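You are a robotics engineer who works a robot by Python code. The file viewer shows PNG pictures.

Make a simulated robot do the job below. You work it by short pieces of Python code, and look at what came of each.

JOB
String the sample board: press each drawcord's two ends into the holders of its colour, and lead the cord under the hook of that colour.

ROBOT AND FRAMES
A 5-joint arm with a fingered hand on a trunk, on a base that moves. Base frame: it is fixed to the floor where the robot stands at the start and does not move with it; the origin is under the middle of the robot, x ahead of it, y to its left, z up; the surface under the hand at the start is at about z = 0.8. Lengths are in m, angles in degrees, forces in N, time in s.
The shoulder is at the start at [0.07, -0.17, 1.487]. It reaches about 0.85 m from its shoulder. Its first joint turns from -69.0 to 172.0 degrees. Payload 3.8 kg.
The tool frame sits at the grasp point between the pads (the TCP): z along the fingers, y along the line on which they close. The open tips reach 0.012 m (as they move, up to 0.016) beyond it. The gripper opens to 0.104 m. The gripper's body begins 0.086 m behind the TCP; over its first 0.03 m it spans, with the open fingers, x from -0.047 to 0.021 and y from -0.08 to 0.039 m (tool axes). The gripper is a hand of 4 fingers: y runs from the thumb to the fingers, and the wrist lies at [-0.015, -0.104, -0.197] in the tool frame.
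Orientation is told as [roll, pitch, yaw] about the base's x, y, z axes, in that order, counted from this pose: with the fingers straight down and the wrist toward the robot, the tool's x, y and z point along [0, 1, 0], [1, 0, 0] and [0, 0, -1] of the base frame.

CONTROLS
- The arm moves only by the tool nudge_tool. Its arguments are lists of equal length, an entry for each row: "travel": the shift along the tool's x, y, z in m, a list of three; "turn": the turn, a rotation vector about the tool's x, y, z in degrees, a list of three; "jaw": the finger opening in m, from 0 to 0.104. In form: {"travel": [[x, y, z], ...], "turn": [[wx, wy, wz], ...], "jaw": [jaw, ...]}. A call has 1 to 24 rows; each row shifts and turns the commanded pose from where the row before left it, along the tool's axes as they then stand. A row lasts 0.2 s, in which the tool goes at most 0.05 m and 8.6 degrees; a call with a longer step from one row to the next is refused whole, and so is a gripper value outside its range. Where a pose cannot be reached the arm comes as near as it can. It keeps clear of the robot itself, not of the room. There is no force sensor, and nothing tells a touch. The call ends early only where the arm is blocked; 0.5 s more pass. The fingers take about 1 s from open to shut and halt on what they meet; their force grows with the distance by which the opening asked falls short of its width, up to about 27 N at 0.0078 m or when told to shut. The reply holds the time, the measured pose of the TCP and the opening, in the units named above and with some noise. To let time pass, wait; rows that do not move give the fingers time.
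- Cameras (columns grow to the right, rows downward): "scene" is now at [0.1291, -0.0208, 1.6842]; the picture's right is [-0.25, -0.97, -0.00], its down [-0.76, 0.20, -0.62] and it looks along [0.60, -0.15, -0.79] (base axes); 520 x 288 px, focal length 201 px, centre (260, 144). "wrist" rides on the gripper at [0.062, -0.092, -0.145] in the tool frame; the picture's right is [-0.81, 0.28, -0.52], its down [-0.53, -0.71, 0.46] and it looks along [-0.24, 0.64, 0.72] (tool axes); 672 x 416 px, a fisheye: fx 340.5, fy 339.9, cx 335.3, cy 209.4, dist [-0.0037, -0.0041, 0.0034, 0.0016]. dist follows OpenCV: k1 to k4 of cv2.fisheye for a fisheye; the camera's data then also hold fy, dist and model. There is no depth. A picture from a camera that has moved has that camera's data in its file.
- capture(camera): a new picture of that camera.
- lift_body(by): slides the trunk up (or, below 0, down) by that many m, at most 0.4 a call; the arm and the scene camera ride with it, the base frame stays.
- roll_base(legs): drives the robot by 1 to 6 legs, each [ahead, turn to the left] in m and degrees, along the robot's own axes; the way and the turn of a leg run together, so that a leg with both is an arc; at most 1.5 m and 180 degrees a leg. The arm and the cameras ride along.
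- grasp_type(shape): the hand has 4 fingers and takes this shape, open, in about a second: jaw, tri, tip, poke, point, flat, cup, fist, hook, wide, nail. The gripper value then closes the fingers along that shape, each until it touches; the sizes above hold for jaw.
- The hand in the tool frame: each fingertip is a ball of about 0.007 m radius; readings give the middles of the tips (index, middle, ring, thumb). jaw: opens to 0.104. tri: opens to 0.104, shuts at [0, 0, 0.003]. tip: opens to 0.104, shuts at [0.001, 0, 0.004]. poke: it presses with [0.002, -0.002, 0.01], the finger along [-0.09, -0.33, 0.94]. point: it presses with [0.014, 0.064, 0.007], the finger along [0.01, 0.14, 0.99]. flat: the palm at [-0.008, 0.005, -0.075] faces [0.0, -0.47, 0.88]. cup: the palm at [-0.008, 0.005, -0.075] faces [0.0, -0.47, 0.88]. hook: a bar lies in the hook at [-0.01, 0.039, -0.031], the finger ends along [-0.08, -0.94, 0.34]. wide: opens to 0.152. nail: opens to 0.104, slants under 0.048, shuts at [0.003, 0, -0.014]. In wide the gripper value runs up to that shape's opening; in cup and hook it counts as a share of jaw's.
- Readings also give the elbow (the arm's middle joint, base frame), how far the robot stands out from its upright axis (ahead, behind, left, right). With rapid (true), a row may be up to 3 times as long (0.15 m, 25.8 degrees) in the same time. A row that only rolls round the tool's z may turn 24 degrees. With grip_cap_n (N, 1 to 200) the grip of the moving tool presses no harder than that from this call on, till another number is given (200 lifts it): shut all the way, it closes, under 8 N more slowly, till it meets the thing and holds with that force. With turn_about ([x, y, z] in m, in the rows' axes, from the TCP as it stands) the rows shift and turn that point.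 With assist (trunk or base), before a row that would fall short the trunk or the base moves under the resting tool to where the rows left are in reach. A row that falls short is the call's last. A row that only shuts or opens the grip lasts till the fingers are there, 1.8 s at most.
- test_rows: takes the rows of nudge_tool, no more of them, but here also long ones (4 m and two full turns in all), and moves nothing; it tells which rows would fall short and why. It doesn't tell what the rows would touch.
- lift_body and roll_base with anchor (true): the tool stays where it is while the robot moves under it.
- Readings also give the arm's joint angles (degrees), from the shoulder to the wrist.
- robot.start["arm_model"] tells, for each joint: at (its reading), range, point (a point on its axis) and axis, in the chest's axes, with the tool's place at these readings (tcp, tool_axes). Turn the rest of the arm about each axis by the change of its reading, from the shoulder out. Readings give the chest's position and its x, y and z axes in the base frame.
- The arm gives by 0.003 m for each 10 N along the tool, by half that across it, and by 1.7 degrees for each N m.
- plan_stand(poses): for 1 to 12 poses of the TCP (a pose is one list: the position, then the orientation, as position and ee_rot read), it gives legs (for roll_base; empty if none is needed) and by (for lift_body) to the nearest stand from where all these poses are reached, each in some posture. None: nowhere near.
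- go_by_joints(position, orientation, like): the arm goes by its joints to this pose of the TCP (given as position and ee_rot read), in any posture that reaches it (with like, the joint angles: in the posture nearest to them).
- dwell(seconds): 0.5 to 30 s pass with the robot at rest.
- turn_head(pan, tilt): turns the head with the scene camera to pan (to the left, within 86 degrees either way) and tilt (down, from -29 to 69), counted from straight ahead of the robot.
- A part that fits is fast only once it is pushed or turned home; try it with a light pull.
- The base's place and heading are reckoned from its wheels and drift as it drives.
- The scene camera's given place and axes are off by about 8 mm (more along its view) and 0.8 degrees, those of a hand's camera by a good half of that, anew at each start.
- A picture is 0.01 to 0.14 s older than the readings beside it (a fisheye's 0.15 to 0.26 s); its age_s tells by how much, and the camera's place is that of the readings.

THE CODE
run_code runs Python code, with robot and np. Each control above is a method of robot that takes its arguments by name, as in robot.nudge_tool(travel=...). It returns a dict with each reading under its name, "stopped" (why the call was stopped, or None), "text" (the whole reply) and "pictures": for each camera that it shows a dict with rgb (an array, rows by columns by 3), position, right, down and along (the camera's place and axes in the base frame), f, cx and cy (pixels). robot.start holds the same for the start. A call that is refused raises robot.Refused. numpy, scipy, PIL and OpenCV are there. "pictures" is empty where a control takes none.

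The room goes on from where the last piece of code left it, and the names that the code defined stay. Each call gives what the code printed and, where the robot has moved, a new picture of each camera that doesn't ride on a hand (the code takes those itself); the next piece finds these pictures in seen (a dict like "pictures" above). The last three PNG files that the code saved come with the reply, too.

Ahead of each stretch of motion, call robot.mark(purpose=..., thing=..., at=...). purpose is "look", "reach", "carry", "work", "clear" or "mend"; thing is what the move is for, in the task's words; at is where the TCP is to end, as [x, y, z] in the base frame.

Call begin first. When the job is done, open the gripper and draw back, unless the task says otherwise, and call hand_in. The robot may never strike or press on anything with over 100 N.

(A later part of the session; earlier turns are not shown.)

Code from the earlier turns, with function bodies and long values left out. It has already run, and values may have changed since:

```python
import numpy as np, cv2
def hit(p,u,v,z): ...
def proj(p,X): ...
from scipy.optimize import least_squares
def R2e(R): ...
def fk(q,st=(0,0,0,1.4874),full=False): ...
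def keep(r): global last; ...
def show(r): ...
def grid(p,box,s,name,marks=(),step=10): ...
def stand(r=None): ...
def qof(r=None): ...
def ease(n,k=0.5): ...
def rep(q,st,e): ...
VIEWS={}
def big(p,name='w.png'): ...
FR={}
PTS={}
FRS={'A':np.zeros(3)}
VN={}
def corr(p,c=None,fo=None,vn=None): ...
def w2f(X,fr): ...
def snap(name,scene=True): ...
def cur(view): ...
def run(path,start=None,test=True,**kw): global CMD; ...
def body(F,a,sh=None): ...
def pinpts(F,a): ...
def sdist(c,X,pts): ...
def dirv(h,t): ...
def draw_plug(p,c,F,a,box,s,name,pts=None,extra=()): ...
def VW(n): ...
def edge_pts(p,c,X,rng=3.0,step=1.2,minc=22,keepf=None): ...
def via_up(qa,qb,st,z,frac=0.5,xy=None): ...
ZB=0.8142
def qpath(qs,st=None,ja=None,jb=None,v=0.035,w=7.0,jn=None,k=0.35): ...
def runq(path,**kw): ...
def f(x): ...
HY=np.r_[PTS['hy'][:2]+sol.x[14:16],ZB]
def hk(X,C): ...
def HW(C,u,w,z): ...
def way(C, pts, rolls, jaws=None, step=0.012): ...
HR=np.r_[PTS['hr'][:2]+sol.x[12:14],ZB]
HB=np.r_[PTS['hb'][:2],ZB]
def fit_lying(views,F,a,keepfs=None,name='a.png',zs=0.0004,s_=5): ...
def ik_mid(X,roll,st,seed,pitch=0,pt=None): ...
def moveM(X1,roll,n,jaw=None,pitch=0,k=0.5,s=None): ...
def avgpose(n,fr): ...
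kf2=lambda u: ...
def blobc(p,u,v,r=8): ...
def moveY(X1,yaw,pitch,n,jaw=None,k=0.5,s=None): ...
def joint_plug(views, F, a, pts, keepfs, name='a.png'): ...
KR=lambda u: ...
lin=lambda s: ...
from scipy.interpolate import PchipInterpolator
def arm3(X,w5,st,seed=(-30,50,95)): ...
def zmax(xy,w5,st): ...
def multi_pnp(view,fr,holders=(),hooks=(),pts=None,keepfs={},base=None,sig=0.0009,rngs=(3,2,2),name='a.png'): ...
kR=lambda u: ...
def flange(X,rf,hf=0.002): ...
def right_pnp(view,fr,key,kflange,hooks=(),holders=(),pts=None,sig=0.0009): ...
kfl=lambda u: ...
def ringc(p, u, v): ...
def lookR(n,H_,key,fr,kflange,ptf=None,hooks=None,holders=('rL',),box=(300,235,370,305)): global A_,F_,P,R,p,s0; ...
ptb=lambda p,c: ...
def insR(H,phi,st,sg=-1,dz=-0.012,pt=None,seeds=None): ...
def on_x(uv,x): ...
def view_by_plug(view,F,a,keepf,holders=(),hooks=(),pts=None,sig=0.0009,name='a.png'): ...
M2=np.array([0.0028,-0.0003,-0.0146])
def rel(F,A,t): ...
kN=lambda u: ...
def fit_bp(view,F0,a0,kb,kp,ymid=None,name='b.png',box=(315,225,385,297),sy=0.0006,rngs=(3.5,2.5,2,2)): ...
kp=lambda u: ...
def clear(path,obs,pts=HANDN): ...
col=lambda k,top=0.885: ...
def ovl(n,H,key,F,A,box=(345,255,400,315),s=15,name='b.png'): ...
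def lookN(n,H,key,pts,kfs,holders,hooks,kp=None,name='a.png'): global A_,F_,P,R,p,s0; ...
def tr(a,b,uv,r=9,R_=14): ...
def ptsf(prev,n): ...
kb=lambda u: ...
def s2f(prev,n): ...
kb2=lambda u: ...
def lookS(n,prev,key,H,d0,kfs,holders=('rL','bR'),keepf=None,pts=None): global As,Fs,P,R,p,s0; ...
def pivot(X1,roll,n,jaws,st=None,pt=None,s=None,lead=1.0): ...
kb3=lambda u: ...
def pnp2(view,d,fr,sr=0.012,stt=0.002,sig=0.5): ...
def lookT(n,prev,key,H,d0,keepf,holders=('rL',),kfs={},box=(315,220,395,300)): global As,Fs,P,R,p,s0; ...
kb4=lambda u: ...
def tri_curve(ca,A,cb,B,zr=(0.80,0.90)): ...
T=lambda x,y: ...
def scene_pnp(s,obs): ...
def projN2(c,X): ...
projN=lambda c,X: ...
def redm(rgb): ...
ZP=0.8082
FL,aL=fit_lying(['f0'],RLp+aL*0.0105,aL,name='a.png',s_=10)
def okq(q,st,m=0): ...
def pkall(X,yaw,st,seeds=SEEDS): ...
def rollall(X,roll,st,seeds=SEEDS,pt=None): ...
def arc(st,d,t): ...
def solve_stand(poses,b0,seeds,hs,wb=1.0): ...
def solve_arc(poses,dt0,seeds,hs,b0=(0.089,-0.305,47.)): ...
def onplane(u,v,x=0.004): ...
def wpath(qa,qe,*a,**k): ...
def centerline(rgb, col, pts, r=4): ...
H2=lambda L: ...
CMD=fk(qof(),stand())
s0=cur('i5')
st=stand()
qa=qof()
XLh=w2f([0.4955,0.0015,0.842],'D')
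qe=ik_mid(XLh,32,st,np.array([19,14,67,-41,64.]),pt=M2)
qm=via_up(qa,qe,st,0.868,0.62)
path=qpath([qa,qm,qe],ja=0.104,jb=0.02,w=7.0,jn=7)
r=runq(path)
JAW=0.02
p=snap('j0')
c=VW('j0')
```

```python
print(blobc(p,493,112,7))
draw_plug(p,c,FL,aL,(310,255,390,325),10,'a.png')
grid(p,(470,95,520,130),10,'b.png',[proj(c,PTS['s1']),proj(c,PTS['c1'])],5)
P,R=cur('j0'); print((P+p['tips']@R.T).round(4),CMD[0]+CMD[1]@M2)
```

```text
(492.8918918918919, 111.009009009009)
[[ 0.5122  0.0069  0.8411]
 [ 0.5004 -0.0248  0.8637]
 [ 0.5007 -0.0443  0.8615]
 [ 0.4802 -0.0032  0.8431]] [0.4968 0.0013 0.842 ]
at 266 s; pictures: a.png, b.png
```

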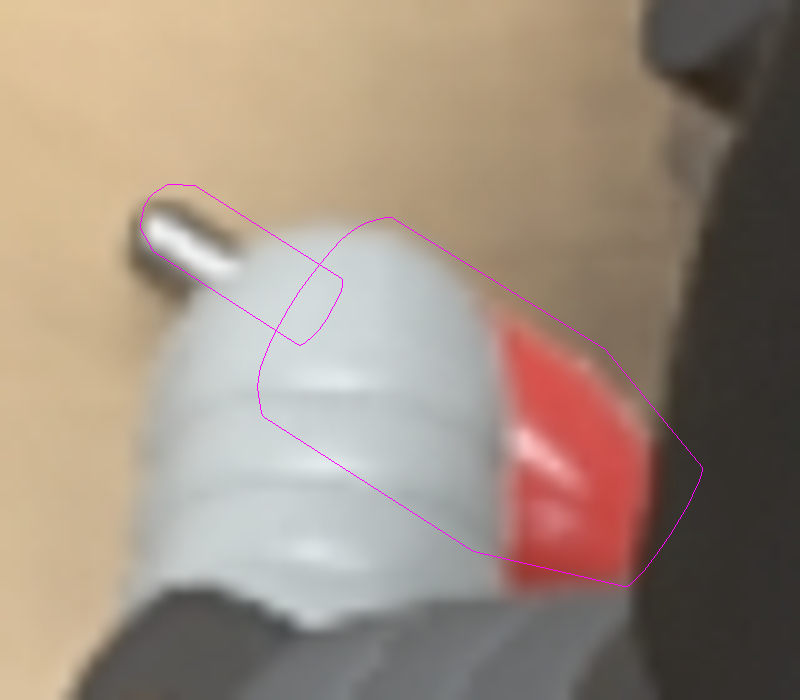

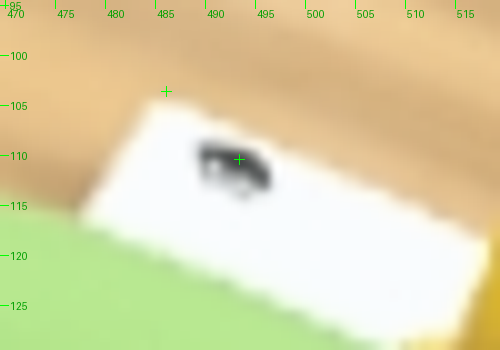

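```python
def view_by_bp(view,F,a,kb,kp,pts=None,sig=0.0012,name='a.png',rngs=(4,2.5,2)):
    p=VIEWS[view]; fr=FR[view]; base=VN[view].copy(); x=base.copy()
    for rg in rngs:
        c=corr(p,None,FRS[fr],x); obs=[(X,edge_pts(p,c,X,rg,step=0.8,minc=16,keepf=k).reshape(-1,2)) for X,k in ((body(F,a),kb),(pinpts(F,a),kp)) if k]; obs=[o for o in obs if len(o[1])>3]
        def f(x):
            c=corr(p,None,FRS[fr],x); r=[sdist(c,X,e) for X,e in obs]+[(x-base)[:3]/0.002,(x-base)[3:]/sig]
            if pts: r.append(((projN(c,np.array([PTS[k] for k in pts]))-np.array(list(pts.values())))/0.5).ravel())
            return np.concatenate(r)
        x=least_squares(f,x,x_scale=1e-3,loss='soft_l1',f_scale=0.7).x
    VN[view]=x; c=VW(view); print(view,[(len(e),np.std(sdist(c,X,e)).round(2)) for X,e in obs],'moved',((x-base)[3:]*1e3).round(1),np.degrees((x-base)[:3]).round(2))
    u,v=proj(c,F-a*0.005).astype(int); draw_plug(p,c,F,a,(u-45,v-35,u+45,v+35),10,name,np.vstack([e for X,e in obs]))
view_by_bp('j0',FL,aL,lambda u:361<u[0]<374 and u[1]<297,lambda u:u[0]<331 and u[1]<284,{'s1':(492.9,111.4)})
s0=cur('j0'); P,R=s0; T=P+p['tips']@R.T; FLd=w2f(FL,'D'); print((T[[0,3]]-FLd)*1e3,(P+R@M2-CMD[0]-CMD[1]@M2)*1e3,(w2f(PTS['c4'],'D')-FLd)*1e3)
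```

```text
j0 [(21, np.float64(0.28)), (16, np.float64(1.18))] moved [1.1 0.8 1. ] [ 0.03  0.   -0.12]
[[ 14.0878  -0.0239  33.9273]
 [-17.9314 -10.0201  35.9544]] [1.2534 1.7625 0.4984] [ 22.6608 -11.1365   6.0259]
at 266 s; pictures: a.png
```

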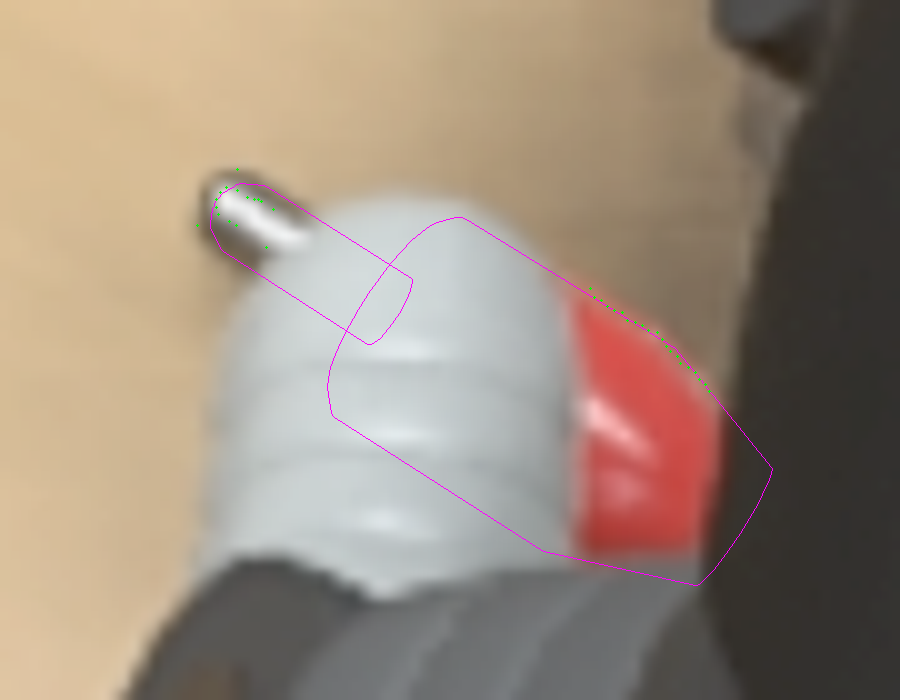

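```python
print(p['tips'][[0,3]]*1e3)
X0=P+R@M2; path=moveM(X0+[0.0016,-0.002,-0.025],32,4,pitch=-1.5,s=s0) if False else None
def moveN(X1,roll,n,jaw=None,pitch=0,k=0.5,s=None):
    P_,R_=s or s0; st=stand(); q=qof(); X0=P_+R_@M2; e0=R2e(R_); out=[]
    for i,s_ in enumerate(ease(n,k)):
        q=ik_mid(X0+(X1-X0)*s_,e0[0]+(roll-e0[0])*s_,st,q,e0[1]+(pitch-e0[1])*s_,pt=M2); out.append((*fk(q,st),JAW if jaw is None else jaw))
    print(rep(q,st,0)); return out
r=run(moveN(X0+[0.0016,-0.002,-0.025],32,4,pitch=-1.5),start=s0,test=False)
p=snap('j1'); avgpose('j1','D'); c=VW('j1'); big(p,'w.png'); draw_plug(p,c,FL,aL,(300,225,400,310),10,'a.png')
```

```text
[[  3.1  15.7 -14. ]
 [  2.6 -17.8 -16.6]]
q[ 20  15  65 -39  64] e[32 -1 16] elbow[ 0.29 -0.38  1.01] wrist z 0.96 
t 267.8 P [0.4983, 0.0059, 0.8064] e [32.0, -2.0, 16.3] w 0.0203 q [20.0, 15.6, 66.3, -39.9, 64.2] base [-0.0268, -0.4881, 69.1] h 1.3016 stopped None
j1 reading - camera-derived TCP (mm) [-0.7731 -0.594  -0.1637] deg [ 0.2051 -0.09    0.1264]
at 268 s; pictures: scene, w.png, a.png
```

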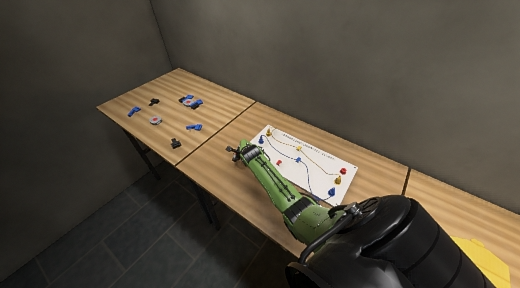

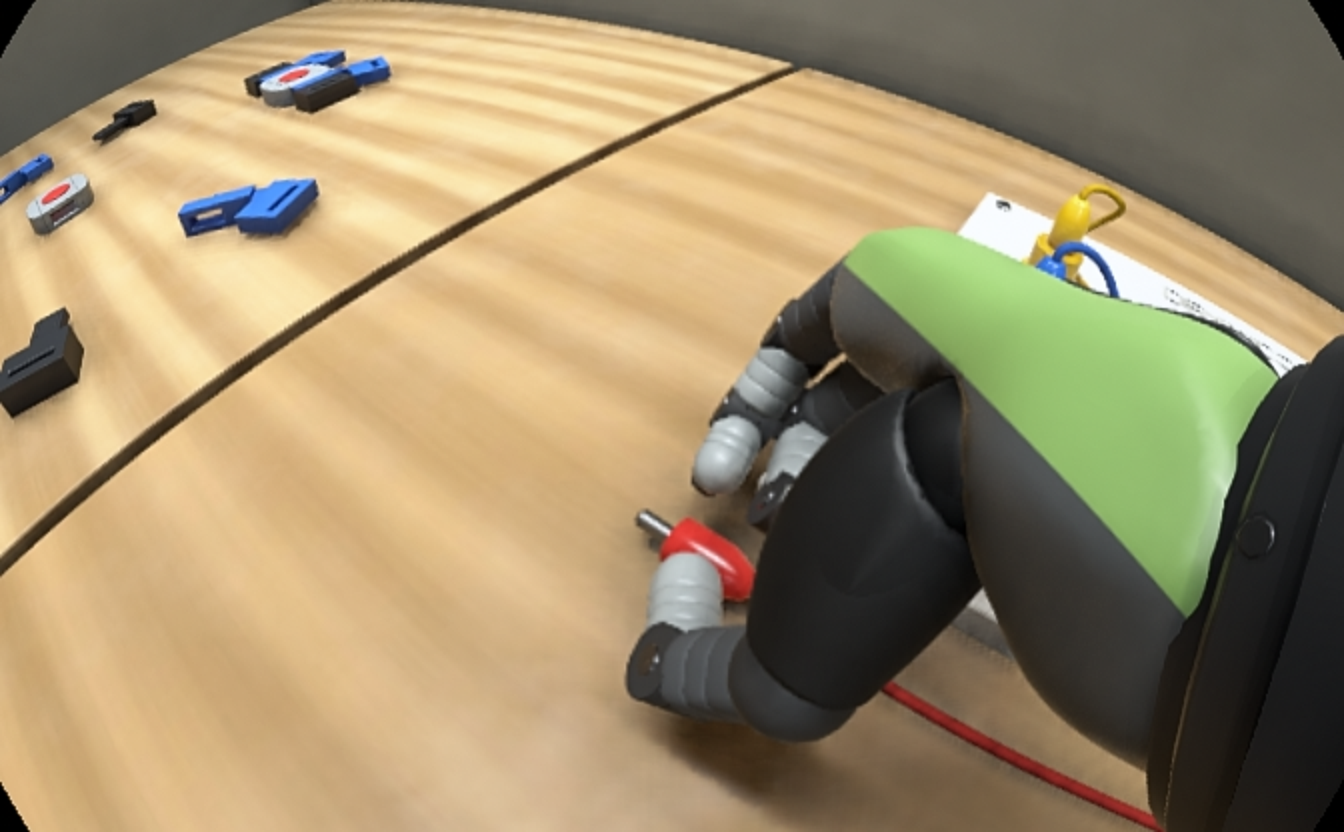

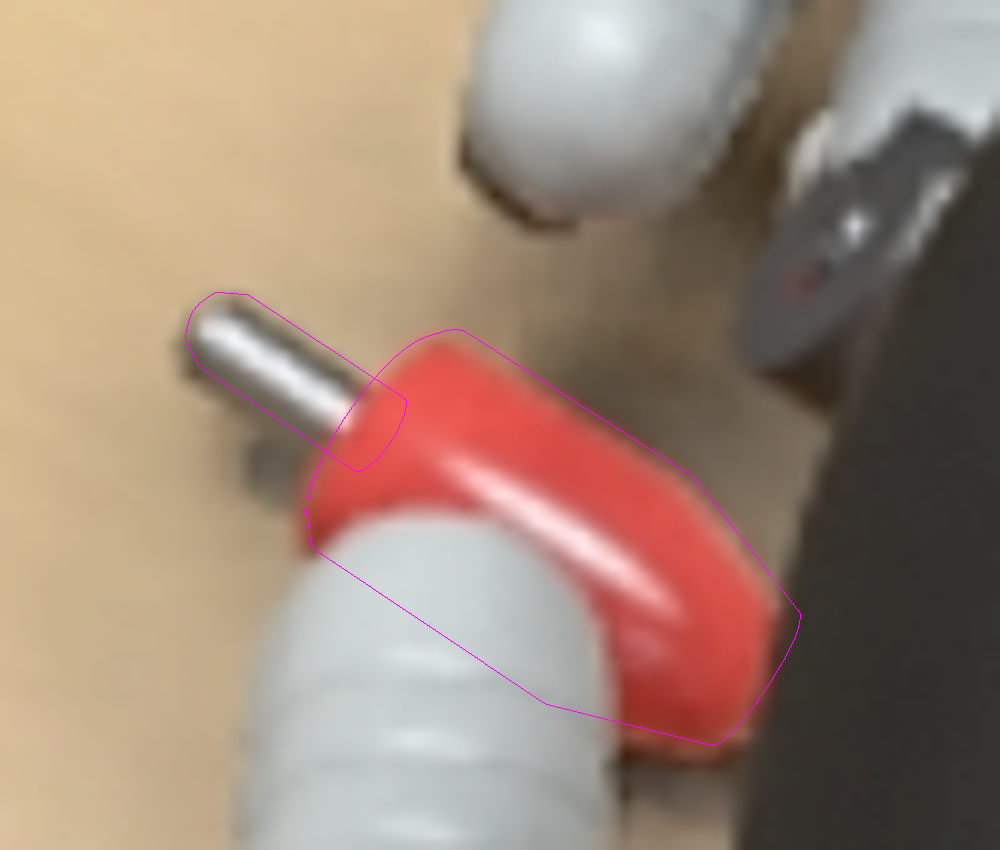

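```python
view_by_bp('j1',FL,aL,lambda u:not(u[1]>275 and 332<u[0]<362) and u[0]<375 and not(u[0]<338 and u[1]<272),None,{'s1':blobc(p,501.5,102.5,7)})
s0=cur('j1'); P,R=s0; T=P+p['tips']@R.T; print(p['tips']*1e3,(T-FLd)*1e3)
KN=np.array([-0.030,0.032,-0.040]); print('knuckle',P+R@KN)
st=stand(); q=qof()
for ro in (28,22,16,12,8,4):
    for pi in (-1,3):
        qq=ik_mid(FLd+[0,-0.008,0.0004],ro,st,q,pi,pt=M2); P_,R_=fk(qq,st); print(ro,pi,rep(qq,st,0),'knuckle',(P_+R_@KN).round(4))
```

```text
j1 [(91, np.float64(0.29))] moved [ 0.8  0.5 -0.3] [ 0.01  0.02 -0.18]
[[  4.3  18.1 -14.4]
 [ -7.8  -3.6 -46.5]
 [-25.8  -8.2 -56. ]
 [  2.  -18.  -14.7]] [[ 18.3483  -0.1627  12.0629]
 [  4.3565 -32.4865  32.24  ]
 [  5.5786 -53.2577  30.6672]
 [-15.7227 -12.1318   9.9432]]
knuckle [ 0.5426 -0.0298  0.8243]
28 -1 q[ 22  15  63 -42  60] e[28 -1 18] elbow[ 0.29 -0.37  1.01] wrist z 0.96  knuckle [ 0.5424 -0.0295  0.8162]
28 3 q[ 23  15  63 -46  64] e[28  3 14] elbow[ 0.29 -0.37  1.01] wrist z 0.97  knuckle [ 0.5408 -0.0323  0.8139]
22 -1 q[ 24  15  62 -46  53] e[22 -1 22] elbow[ 0.29 -0.36  1.01] wrist z 0.97  knuckle [ 0.544  -0.0255  0.8204]
22 3 q[ 25  15  61 -50  57] e[22  3 18] elbow[ 0.3  -0.36  1.02] wrist z 0.98  knuckle [ 0.5428 -0.0283  0.8181]
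16 -1 q[ 26  15  61 -48  45] e[16 -1 27] elbow[ 0.3  -0.35  1.02] wrist z 0.98  knuckle [ 0.5453 -0.0202  0.8245]
16 3 q[ 28  14  59 -53  49] e[16  3 23] elbow[ 0.3  -0.34  1.02] wrist z 0.98  knuckle [ 0.5449 -0.0228  0.8222]
12 -1 q[ 27  14  60 -50  40] e[12 -1 31] elbow[ 0.3  -0.35  1.02] wrist z 0.98  knuckle [ 0.546  -0.0159  0.8272]
12 3 q[ 29  14  58 -54  42] e[12  3 28] elbow[ 0.3  -0.34  1.03] wrist z 0.99  knuckle [ 0.546  -0.0182  0.8249]
8 -1 q[ 28  14  59 -51  33] e[ 8 -1 36] elbow[ 0.3  -0.34  1.03] wrist z 0.99  knuckle [ 0.5463 -0.011   0.8297]
8 3 q[ 30  14  56 -55  36] e[ 8  3 32] elbow[ 0.3  -0.33  1.03] wrist z 0.99  knuckle [ 0.5468 -0.0129  0.8274]
4 -1 q[ 29  14  58 -51  27] e[ 4 -1 41] elbow[ 0.3  -0.34  1.03] wrist z 0.99  knuckle [ 0.546  -0.0057  0.8322]
4 3 q[ 32  14  55 -55  28] e[ 4  3 38] elbow[ 0.3  -0.33  1.04] wrist z 0.99  knuckle [ 0.5469 -0.007   0.8299]
at 268 s; pictures: a.png
```

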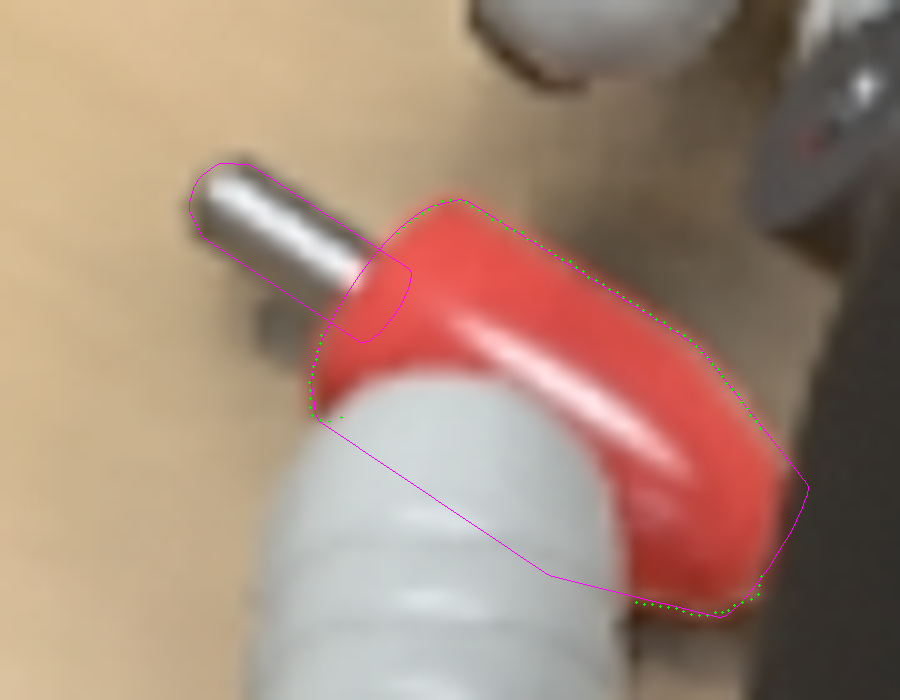

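```python
def seqN(keys,s=None,jaws=None):
    # keys: (pinch point, roll, pitch, rows)
    P_,R_=s or CMD; st=stand(); q=qof(); X0=P_+R_@M2; e0=R2e(R_); K=np.array([np.r_[X0,e0[0],e0[1]]]+[np.r_[k[0],k[1],k[2]] for k in keys]); t=np.r_[0,np.cumsum([k[3] for k in keys])]
    sp=PchipInterpolator(t,K); out=[]
    for i in range(1,t[-1]+1):
        x=sp(i); q=ik_mid(x[:3],x[3],st,q,x[4],pt=M2); out.append((*fk(q,st),JAW if jaws is None else jaws[min(i-1,len(jaws)-1)]))
    print(rep(q,st,0),'rows',len(out)); return out
path=seqN([(FLd+[0.0005,-0.008,0.013],26,-1.3,1),(FLd+[-0.0003,-0.011,0.0095],14,-1,3),(FLd+[-0.0005,-0.0113,0.0008],13,-1,2),(FLd+[-0.0095,-0.011,0.0005],13,-1,3)])
for P_,R_,j in path: print(((P_+R_@M2-FLd)*1e3).round(1),R2e(R_).round(),(P_+R_@KN).round(4))
r=run(path,start=CMD,test=False)
p=snap('j2'); avgpose('j2','D'); c=VW('j2'); big(p,'w.png'); draw_plug(p,c,FL,aL,(300,215,400,310),10,'a.png')
```

```text
q[ 25  14  63 -51  41] e[13 -1 31] elbow[ 0.29 -0.36  1.02] wrist z 0.98  rows 9
[ 0.5 -8.  13. ] [26. -1. 19.] [ 0.5433 -0.0285  0.8304]
[ 0.3 -9.3 12.5] [21. -1. 22.] [ 0.5444 -0.0262  0.8334]
[ -0.  -10.4  11.3] [16. -1. 26.] [ 0.5451 -0.0234  0.8351]
[ -0.3 -11.    9.5] [14. -1. 29.] [ 0.5453 -0.0215  0.835 ]
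[ -0.4 -11.2   4.7] [13. -1. 29.] [ 0.5453 -0.0208  0.8306]
[ -0.5 -11.3   0.8] [13. -1. 30.] [ 0.5453 -0.0205  0.8269]
[ -1.9 -11.3   0.6] [13. -1. 30.] [ 0.544  -0.0203  0.8267]
[ -5.1 -11.2   0.5] [13. -1. 30.] [ 0.5408 -0.02    0.8266]
[ -9.5 -11.    0.5] [13. -1. 31.] [ 0.5366 -0.0194  0.8266]
t 270.0 P [0.4918, -0.0051, 0.7954] e [12.9, -1.0, 30.7] w 0.0206 q [24.5, 14.2, 63.8, -50.8, 40.9] base [-0.0268, -0.4881, 69.0] h 1.3015 stopped None
j2 reading - camera-derived TCP (mm) [ 1.2923 -0.5277  0.3078] deg [-0.1313 -0.0628 -0.1731]
at 270 s; pictures: scene, w.png, a.png
```

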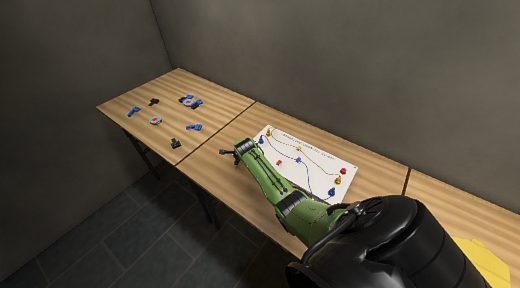

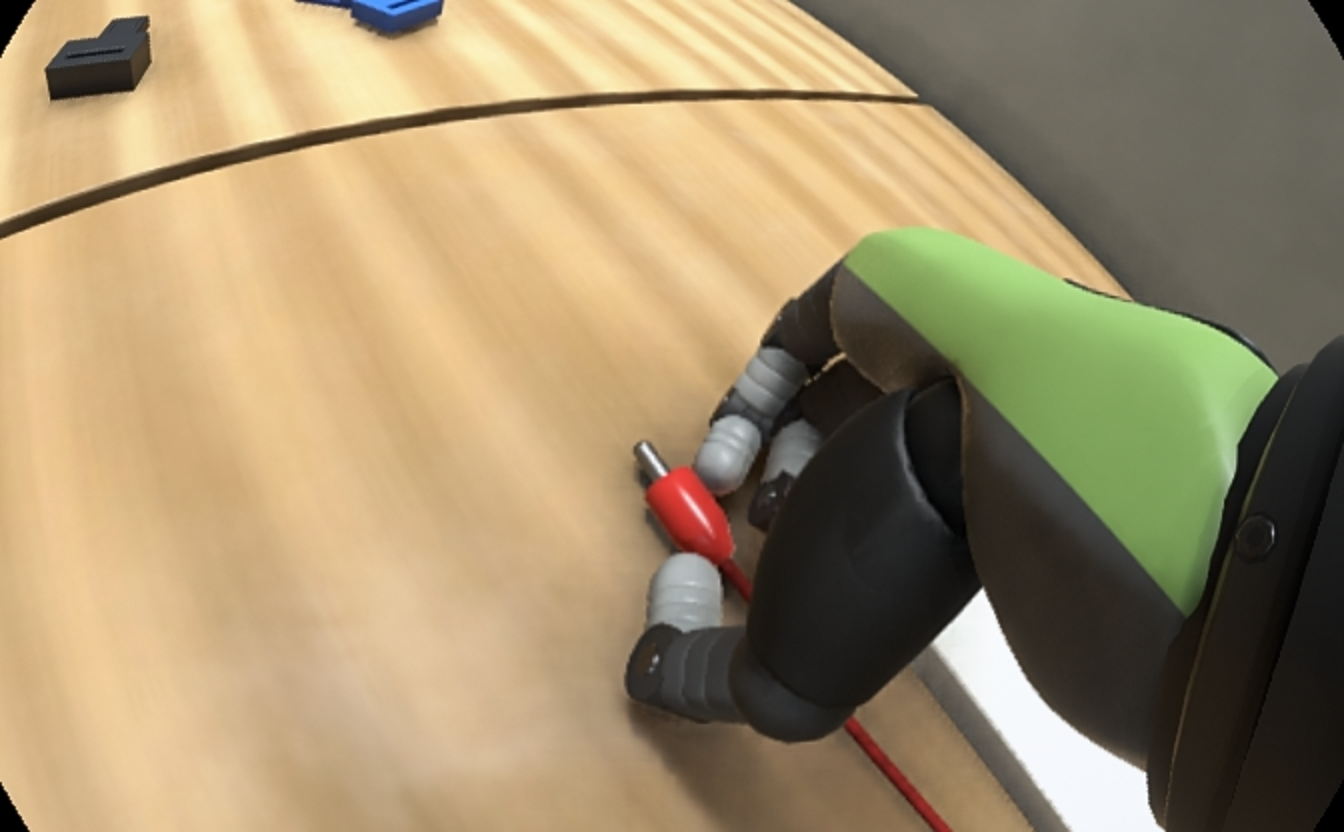

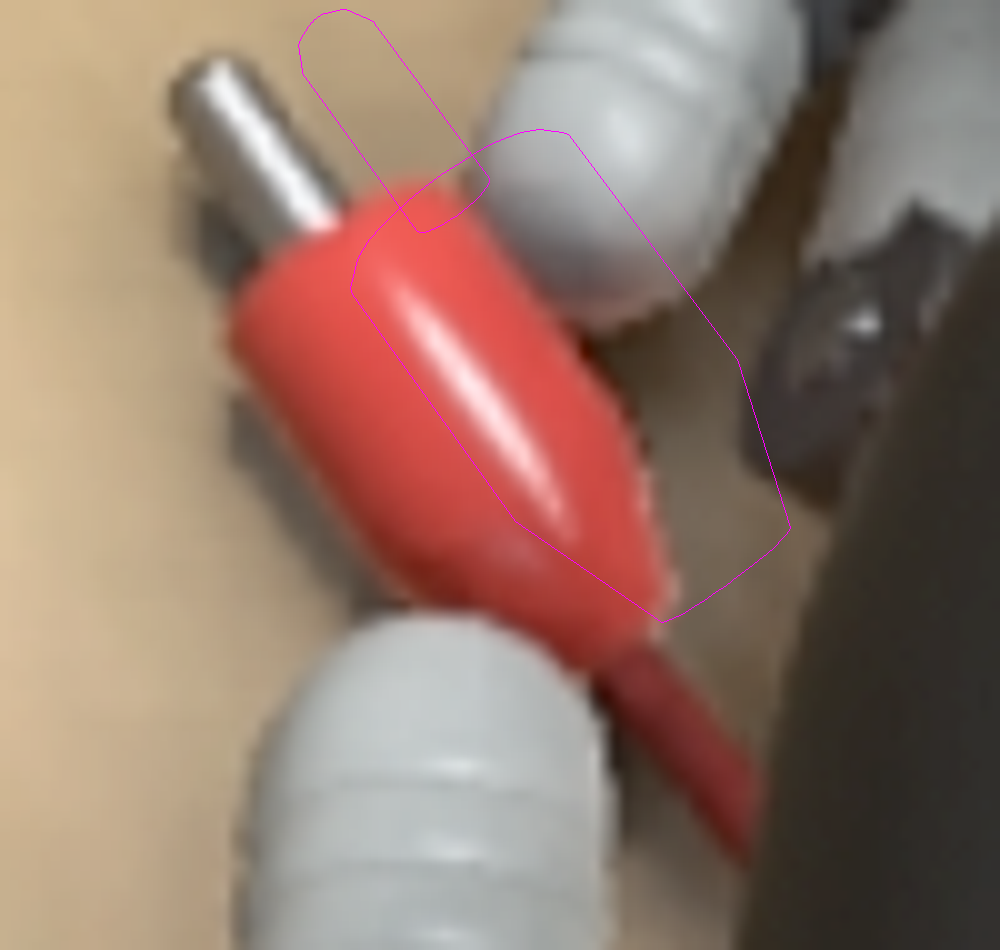

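```python
kj=lambda u:not(u[1]>275 and 338<u[0]<360) and not(u[1]>279) and not (u[1]<243 and u[0]<335)
F1,a1=fit_lying(['j2'],FL+[-0.007,0,0],aL,{'j2':kj},name=None); s0=cur('j2'); P,R=s0; print((P+p['tips'][[0,3]]@R.T-w2f(F1,'D'))*1e3,(P+R@M2-CMD[0]-CMD[1]@M2)*1e3)
path=seqN([(FLd+[-0.026,-0.012,0.0005],13,-1,3),(FLd+[-0.044,-0.014,0.0005],14,-1,3)])
r=run(path,start=CMD,test=False)
p=snap('j3'); avgpose('j3','D'); c=VW('j3'); big(p,'w.png'); draw_plug(p,c,F1+[-0.034,-0.002,0],a1,(300,215,400,310),10,'a.png')
```

```text
front [0.4902 0.0087 0.8083] heading 84.5 rms [np.float64(0.28)]
[[ 14.165   -2.9322   1.5645]
 [-15.6279 -23.4315   0.6993]] [ 0.7815 -1.7381  0.7139]
q[ 21  12  70 -53  40] e[14 -1 34] elbow[ 0.27 -0.37  1.  ] wrist z 0.98  rows 6
t 271.7 P [0.4546, -0.0071, 0.7935] e [14.1, -0.9, 33.5] w 0.0211 q [20.4, 12.0, 70.6, -52.7, 39.8] base [-0.0268, -0.4881, 69.1] h 1.3015 stopped None
j3 reading - camera-derived TCP (mm) [ 0.6798 -0.5335  0.5374] deg [-0.0335 -0.1047 -0.061 ]
at 272 s; pictures: scene, w.png, a.png
```

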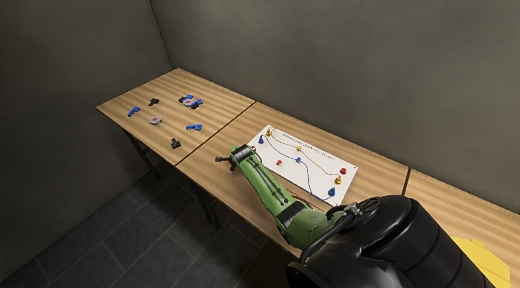

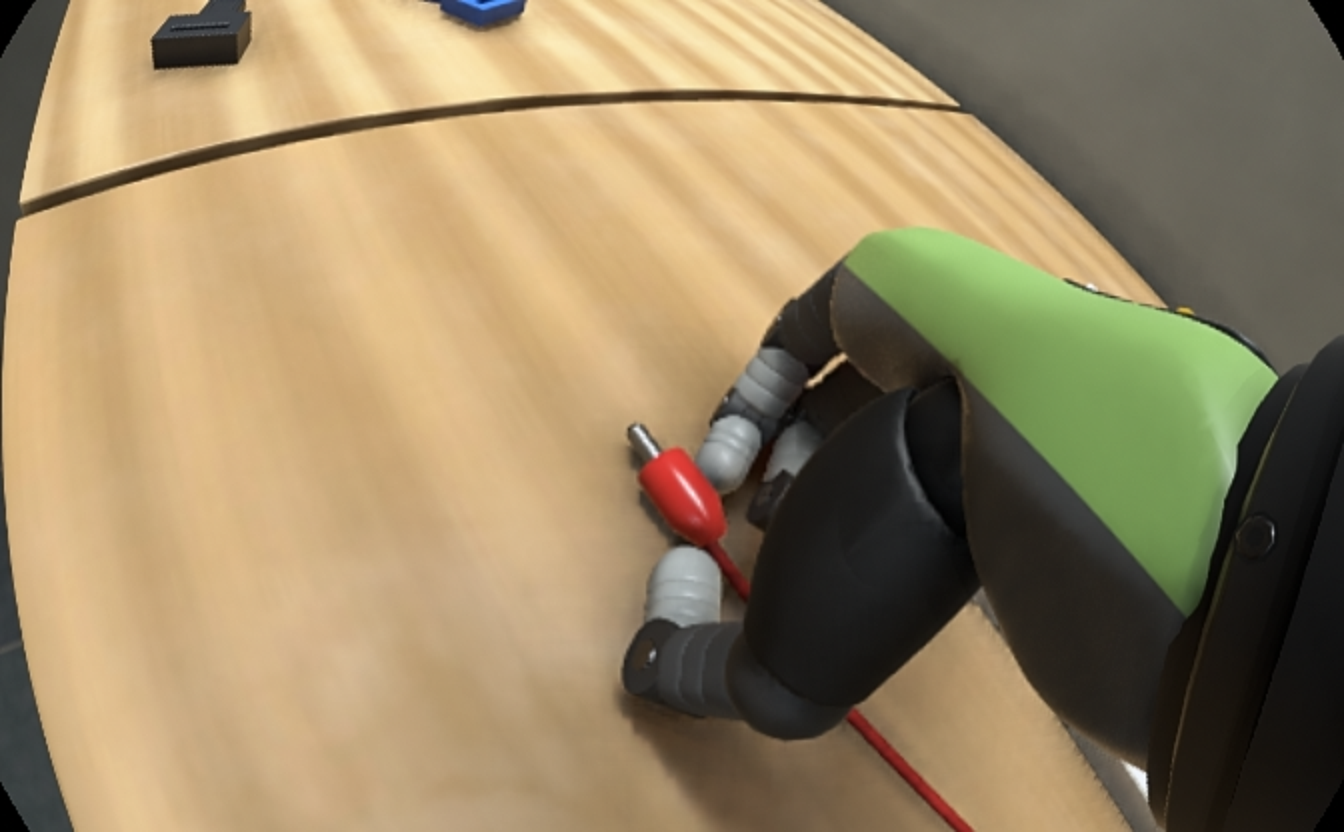

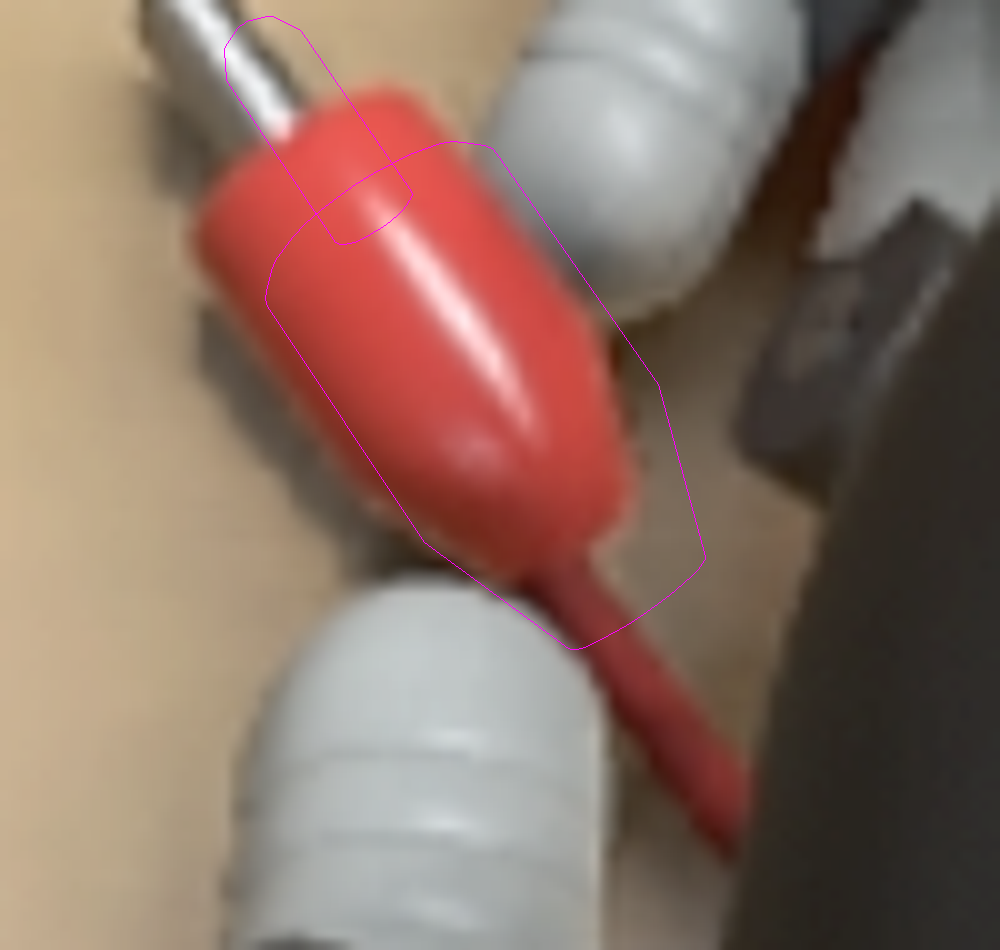

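```python
kj=lambda u:not(u[1]>269 and 340<u[0]<361) and not (u[1]<234 and 322<u[0]<333)
F2,a2=fit_lying(['j3'],F1+[-0.035,0.004,0],dirv(np.radians(88),0),{'j3':kj},name='a.png',s_=10); s0=cur('j3'); P,R=s0; print((P+p['tips'][[0,3]]@R.T-w2f(F2,'D'))*1e3,(P+R@M2-CMD[0]-CMD[1]@M2)*1e3)
st=stand(); q=qof(); F2d=w2f(F2,'D')
for h in (1.30,1.24):
  for ro in (26,29,32):
    for pi in (-1,3,6):
        s_=st[:3]+(h,); qq=ik_mid(F2d-a2*0.010,ro,s_,q,pi,pt=M2); P_,R_=fk(qq,s_); print(h,ro,pi,rep(qq,s_,0),'knuckle',(P_+R_@KN).round(4))
for x_,y_ in ((735,575),(860,720),(960,820)): print(hit(c,x_/2,y_/2,0.8034).round(3))
```

```text
front [0.4545 0.0109 0.8083] heading 87.2 rms [np.float64(0.29)]
[[ 13.3033  -6.9667   0.1523]
 [-15.3569 -28.3371  -0.3465]] [-0.7483 -1.218  -0.6636]
1.3 26 -1 q[ 18  12  71 -46  55] e[26 -1 24] elbow[ 0.27 -0.38  0.99] wrist z 0.96  knuckle [ 0.501  -0.0236  0.8173]
1.3 26 3 q[ 20  12  70 -50  58] e[26  3 20] elbow[ 0.27 -0.38  1.  ] wrist z 0.97  knuckle [ 0.4999 -0.0262  0.8151]
1.3 26 6 q[ 21  12  69 -53  62] e[26  6 17] elbow[ 0.27 -0.37  1.  ] wrist z 0.97  knuckle [ 0.4987 -0.0285  0.8133]
1.3 29 -1 q[ 17  12  71 -43  58] e[29 -1 22] elbow[ 0.27 -0.39  0.99] wrist z 0.96  knuckle [ 0.5003 -0.0255  0.8152]
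1.3 29 3 q[ 19  12  71 -48  62] e[29  3 18] elbow[ 0.27 -0.38  1.  ] wrist z 0.96  knuckle [ 0.499  -0.0281  0.8129]
1.3 29 6 q[ 20  12  70 -51  65] e[29  6 15] elbow[ 0.27 -0.38  1.  ] wrist z 0.97  knuckle [ 0.4976 -0.0303  0.8112]
1.3 32 -1 q[ 17  12  71 -41  61] e[32 -1 20] elbow[ 0.27 -0.39  0.99] wrist z 0.95  knuckle [ 0.4996 -0.027   0.813 ]
1.3 32 3 q[ 18  12  71 -45  65] e[32  3 16] elbow[ 0.27 -0.39  0.99] wrist z 0.96  knuckle [ 0.4981 -0.0296  0.8108]
1.3 32 6 q[ 19  12  71 -48  68] e[32  6 14] elbow[ 0.27 -0.38  0.99] wrist z 0.96  knuckle [ 0.4966 -0.0317  0.8091]
1.24 26 -1 q[ 18  13  83 -58  56] e[26 -1 22] elbow[ 0.28 -0.39  0.94] wrist z 0.96  knuckle [ 0.5003 -0.0248  0.8173]
1.24 26 3 q[ 20  13  82 -62  60] e[26  3 18] elbow[ 0.28 -0.38  0.94] wrist z 0.97  knuckle [ 0.4991 -0.0275  0.8151]
1.24 26 6 q[ 21  13  81 -65  63] e[26  6 15] elbow[ 0.28 -0.37  0.94] wrist z 0.97  knuckle [ 0.4978 -0.0298  0.8133]
1.24 29 -1 q[ 17  13  83 -56  60] e[29 -1 20] elbow[ 0.28 -0.39  0.93] wrist z 0.96  knuckle [ 0.4996 -0.0267  0.8152]
1.24 29 3 q[ 19  13  83 -60  64] e[29  3 17] elbow[ 0.28 -0.39  0.94] wrist z 0.96  knuckle [ 0.4981 -0.0293  0.8129]
1.24 29 6 q[ 20  13  82 -63  67] e[29  6 13] elbow[ 0.28 -0.38  0.94] wrist z 0.97  knuckle [ 0.4967 -0.0315  0.8112]
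1.24 32 -1 q[ 16  14  84 -53  63] e[32 -1 18] elbow[ 0.27 -0.4   0.93] wrist z 0.95  knuckle [ 0.4989 -0.0282  0.813 ]
1.24 32 3 q[ 17  13  83 -58  67] e[32  3 15] elbow[ 0.28 -0.39  0.93] wrist z 0.96  knuckle [ 0.4973 -0.0308  0.8108]
1.24 32 6 q[ 19  13  83 -61  70] e[32  6 12] elbow[ 0.28 -0.39  0.94] wrist z 0.96  knuckle [ 0.4957 -0.0329  0.8091]
[ 0.454 -0.022  0.803]
[ 0.456 -0.069  0.803]
[ 0.459 -0.109  0.803]
at 272 s; pictures: a.png
```

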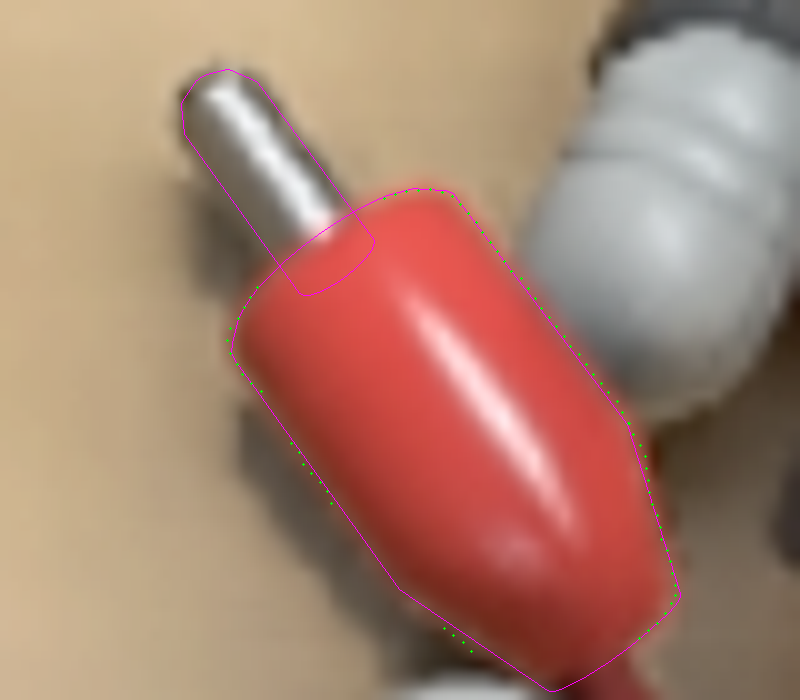

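```python
Xa=P+R@M2; print((Xa-F2d)*1e3); t=p['tips']; Mm=(t[0]+t[3])/2; dm=R@(Mm-M2); print(dm*1e3)
Xt=F2d+[0.0002,-0.011,0.0003]-dm
path=seqN([(Xa+[0.0012,0.002,0.0004],14,-1,1),(Xt,14,-1,2),(Xt,14,-1,1)],s=s0,jaws=[0.021,0.021,0.021,0.0])
r=run(path,start=s0,test=False,grip_cap_n=6); JAW=0.0
p=snap('j4'); avgpose('j4','D'); c=VW('j4'); big(p,'w.png'); draw_plug(p,c,F2,a2,(300,215,400,310),10,'a.png'); print(p['tips'][[0,3]]*1e3)
```

```text
[ -1.1949 -18.3886  -0.2883]
[0.1681 0.7367 0.1912]
q[ 22  12  69 -52  39] e[14 -1 34] elbow[ 0.27 -0.37  1.  ] wrist z 0.98  rows 4
t 273.3 P [0.4541, -0.0019, 0.7931] e [14.1, -0.8, 34.0] w 0.0138 q [21.7, 11.6, 68.8, -52.1, 39.1] base [-0.0268, -0.4881, 69.1] h 1.3015 stopped None
j4 reading - camera-derived TCP (mm) [-1.4914 -0.5549 -0.6504] deg [0.0008 0.1249 0.2144]
[[  3.7  12.8 -13.3]
 [  3.2 -15.9 -16.2]]
at 274 s; pictures: scene, w.png, a.png
```

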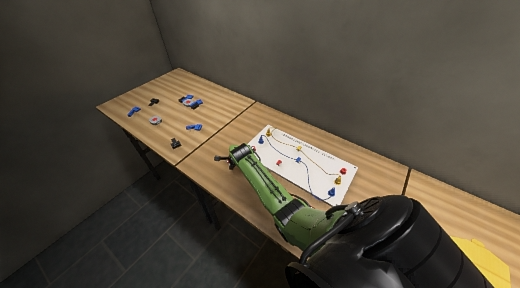

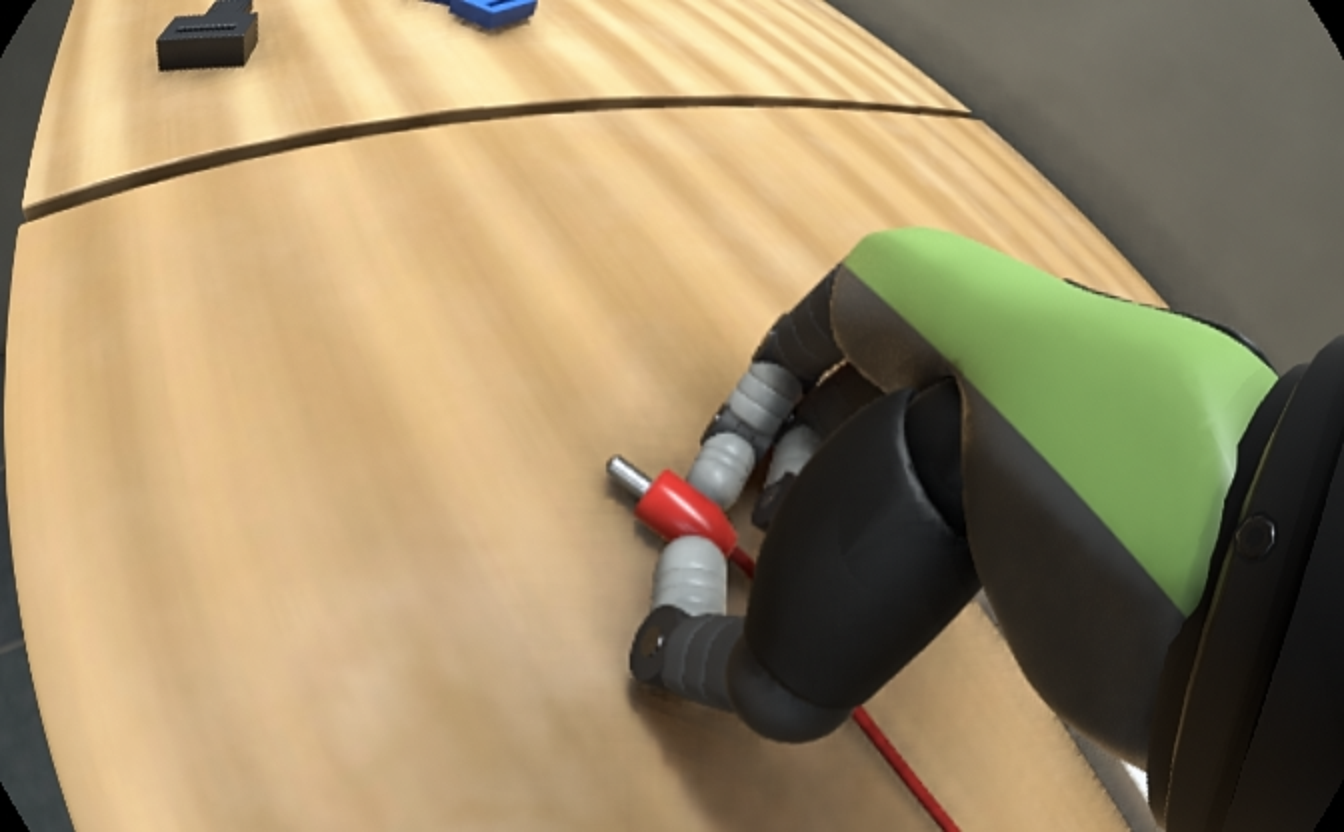

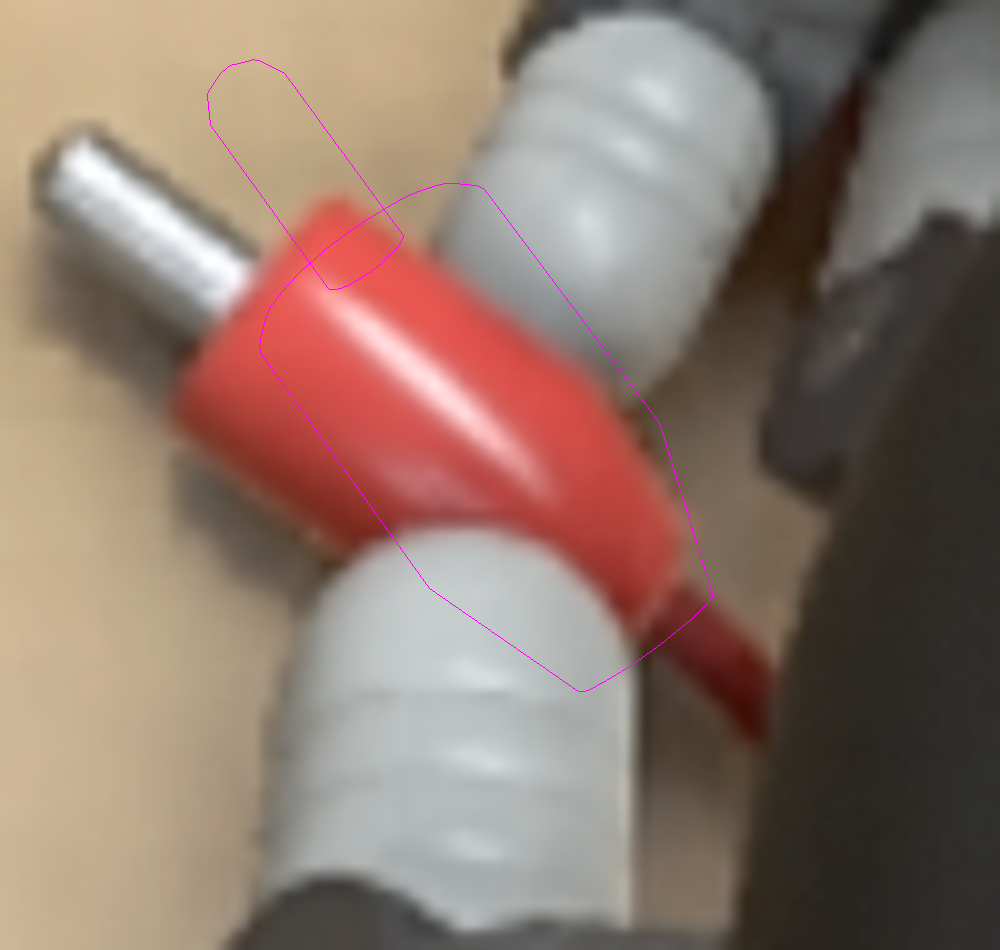

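```python
kj=lambda u:not(u[1]>266 and 334<u[0]<364) and not (u[0]>364 and u[1]>271) and not (u[0]<327 and u[1]<250)
A1=hit(c,306.5,232,ZP); A2=hit(c,366,274,ZP); a_=(A1-A2)/np.linalg.norm(A1-A2)
F3,a3=fit_lying(['j4'],A2+a_*0.0232,a_,{'j4':kj},name='a.png',s_=10); s0=cur('j4'); P,R=s0; F3d=w2f(F3,'D')
T=P+p['tips'][[0,3]]@R.T-F3d; print('behind face',(-T@a3*1e3).round(1),'lateral',(T@np.cross(a3,[0,0,1])*1e3).round(1),'z',(T[:,2]*1e3).round(1))
```

```text
front [0.4477 0.0119 0.8082] heading 108.3 rms [np.float64(0.21)]
behind face [10.  18.8] lateral [ 13.7 -13.7] z [-0.9  1.3]
at 274 s; pictures: a.png
```

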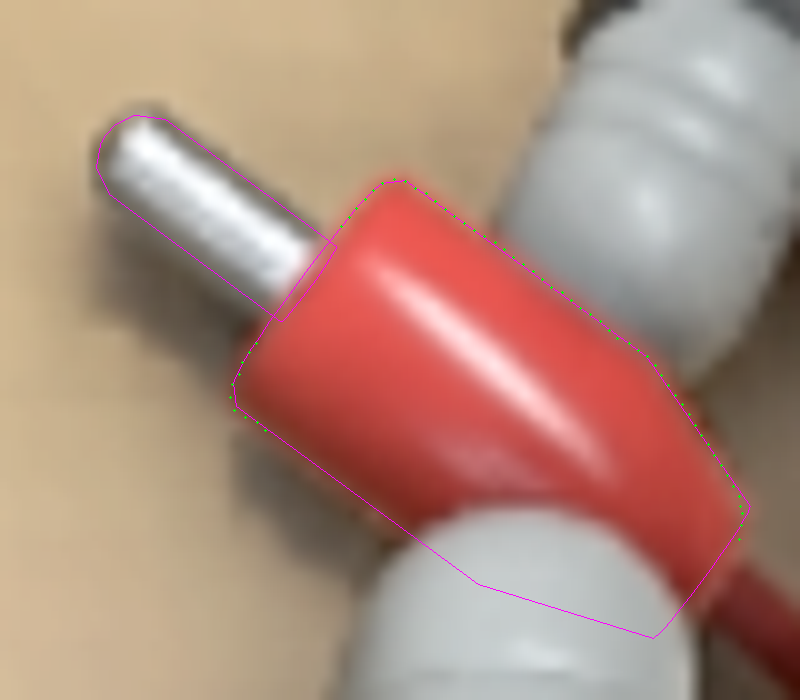

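```python
Xa=P+R@M2; MN=np.array([0.0031,-0.0004,-0.0149])
st=stand(); qq=ik_mid(F3d-a3*0.0095,30,st,qof(),-1.5,pt=MN); Rt=fk(qq,st)[1]; Xt=F3d-a3*0.0093+[0,0,0.0003]-Rt@(MN-M2)
path=seqN([(Xa+[0,0,0.0003],14,-1,1),(Xa+(Xt-Xa)*0.6+[0,0,0.0008],23,-1.3,2),(Xt,30,-1.5,2)],s=s0,jaws=[0.019])
r=run(path,start=s0,test=False); JAW=0.019
p=snap('j5'); avgpose('j5','D'); c=VW('j5'); big(p,'w.png'); draw_plug(p,c,F3,a3,(300,215,400,310),10,'a.png'); print(p['tips'][[0,3]]*1e3)
```

```text
q[ 17  12  71 -42  58] e[30 -1 22] elbow[ 0.27 -0.39  0.99] wrist z 0.95  rows 5
t 275.2 P [0.4511, 0.0073, 0.794] e [30.0, -1.8, 22.2] w 0.0193 q [17.1, 11.9, 70.4, -41.2, 58.0] base [-0.0268, -0.4881, 69.1] h 1.3015 stopped None
j5 reading - camera-derived TCP (mm) [-0.8957 -0.3557 -0.4827] deg [0.0227 0.0047 0.0473]
[[  3.1  15.5 -14.6]
 [  3.1 -18.5 -16. ]]
at 275 s; pictures: scene, w.png, a.png
```

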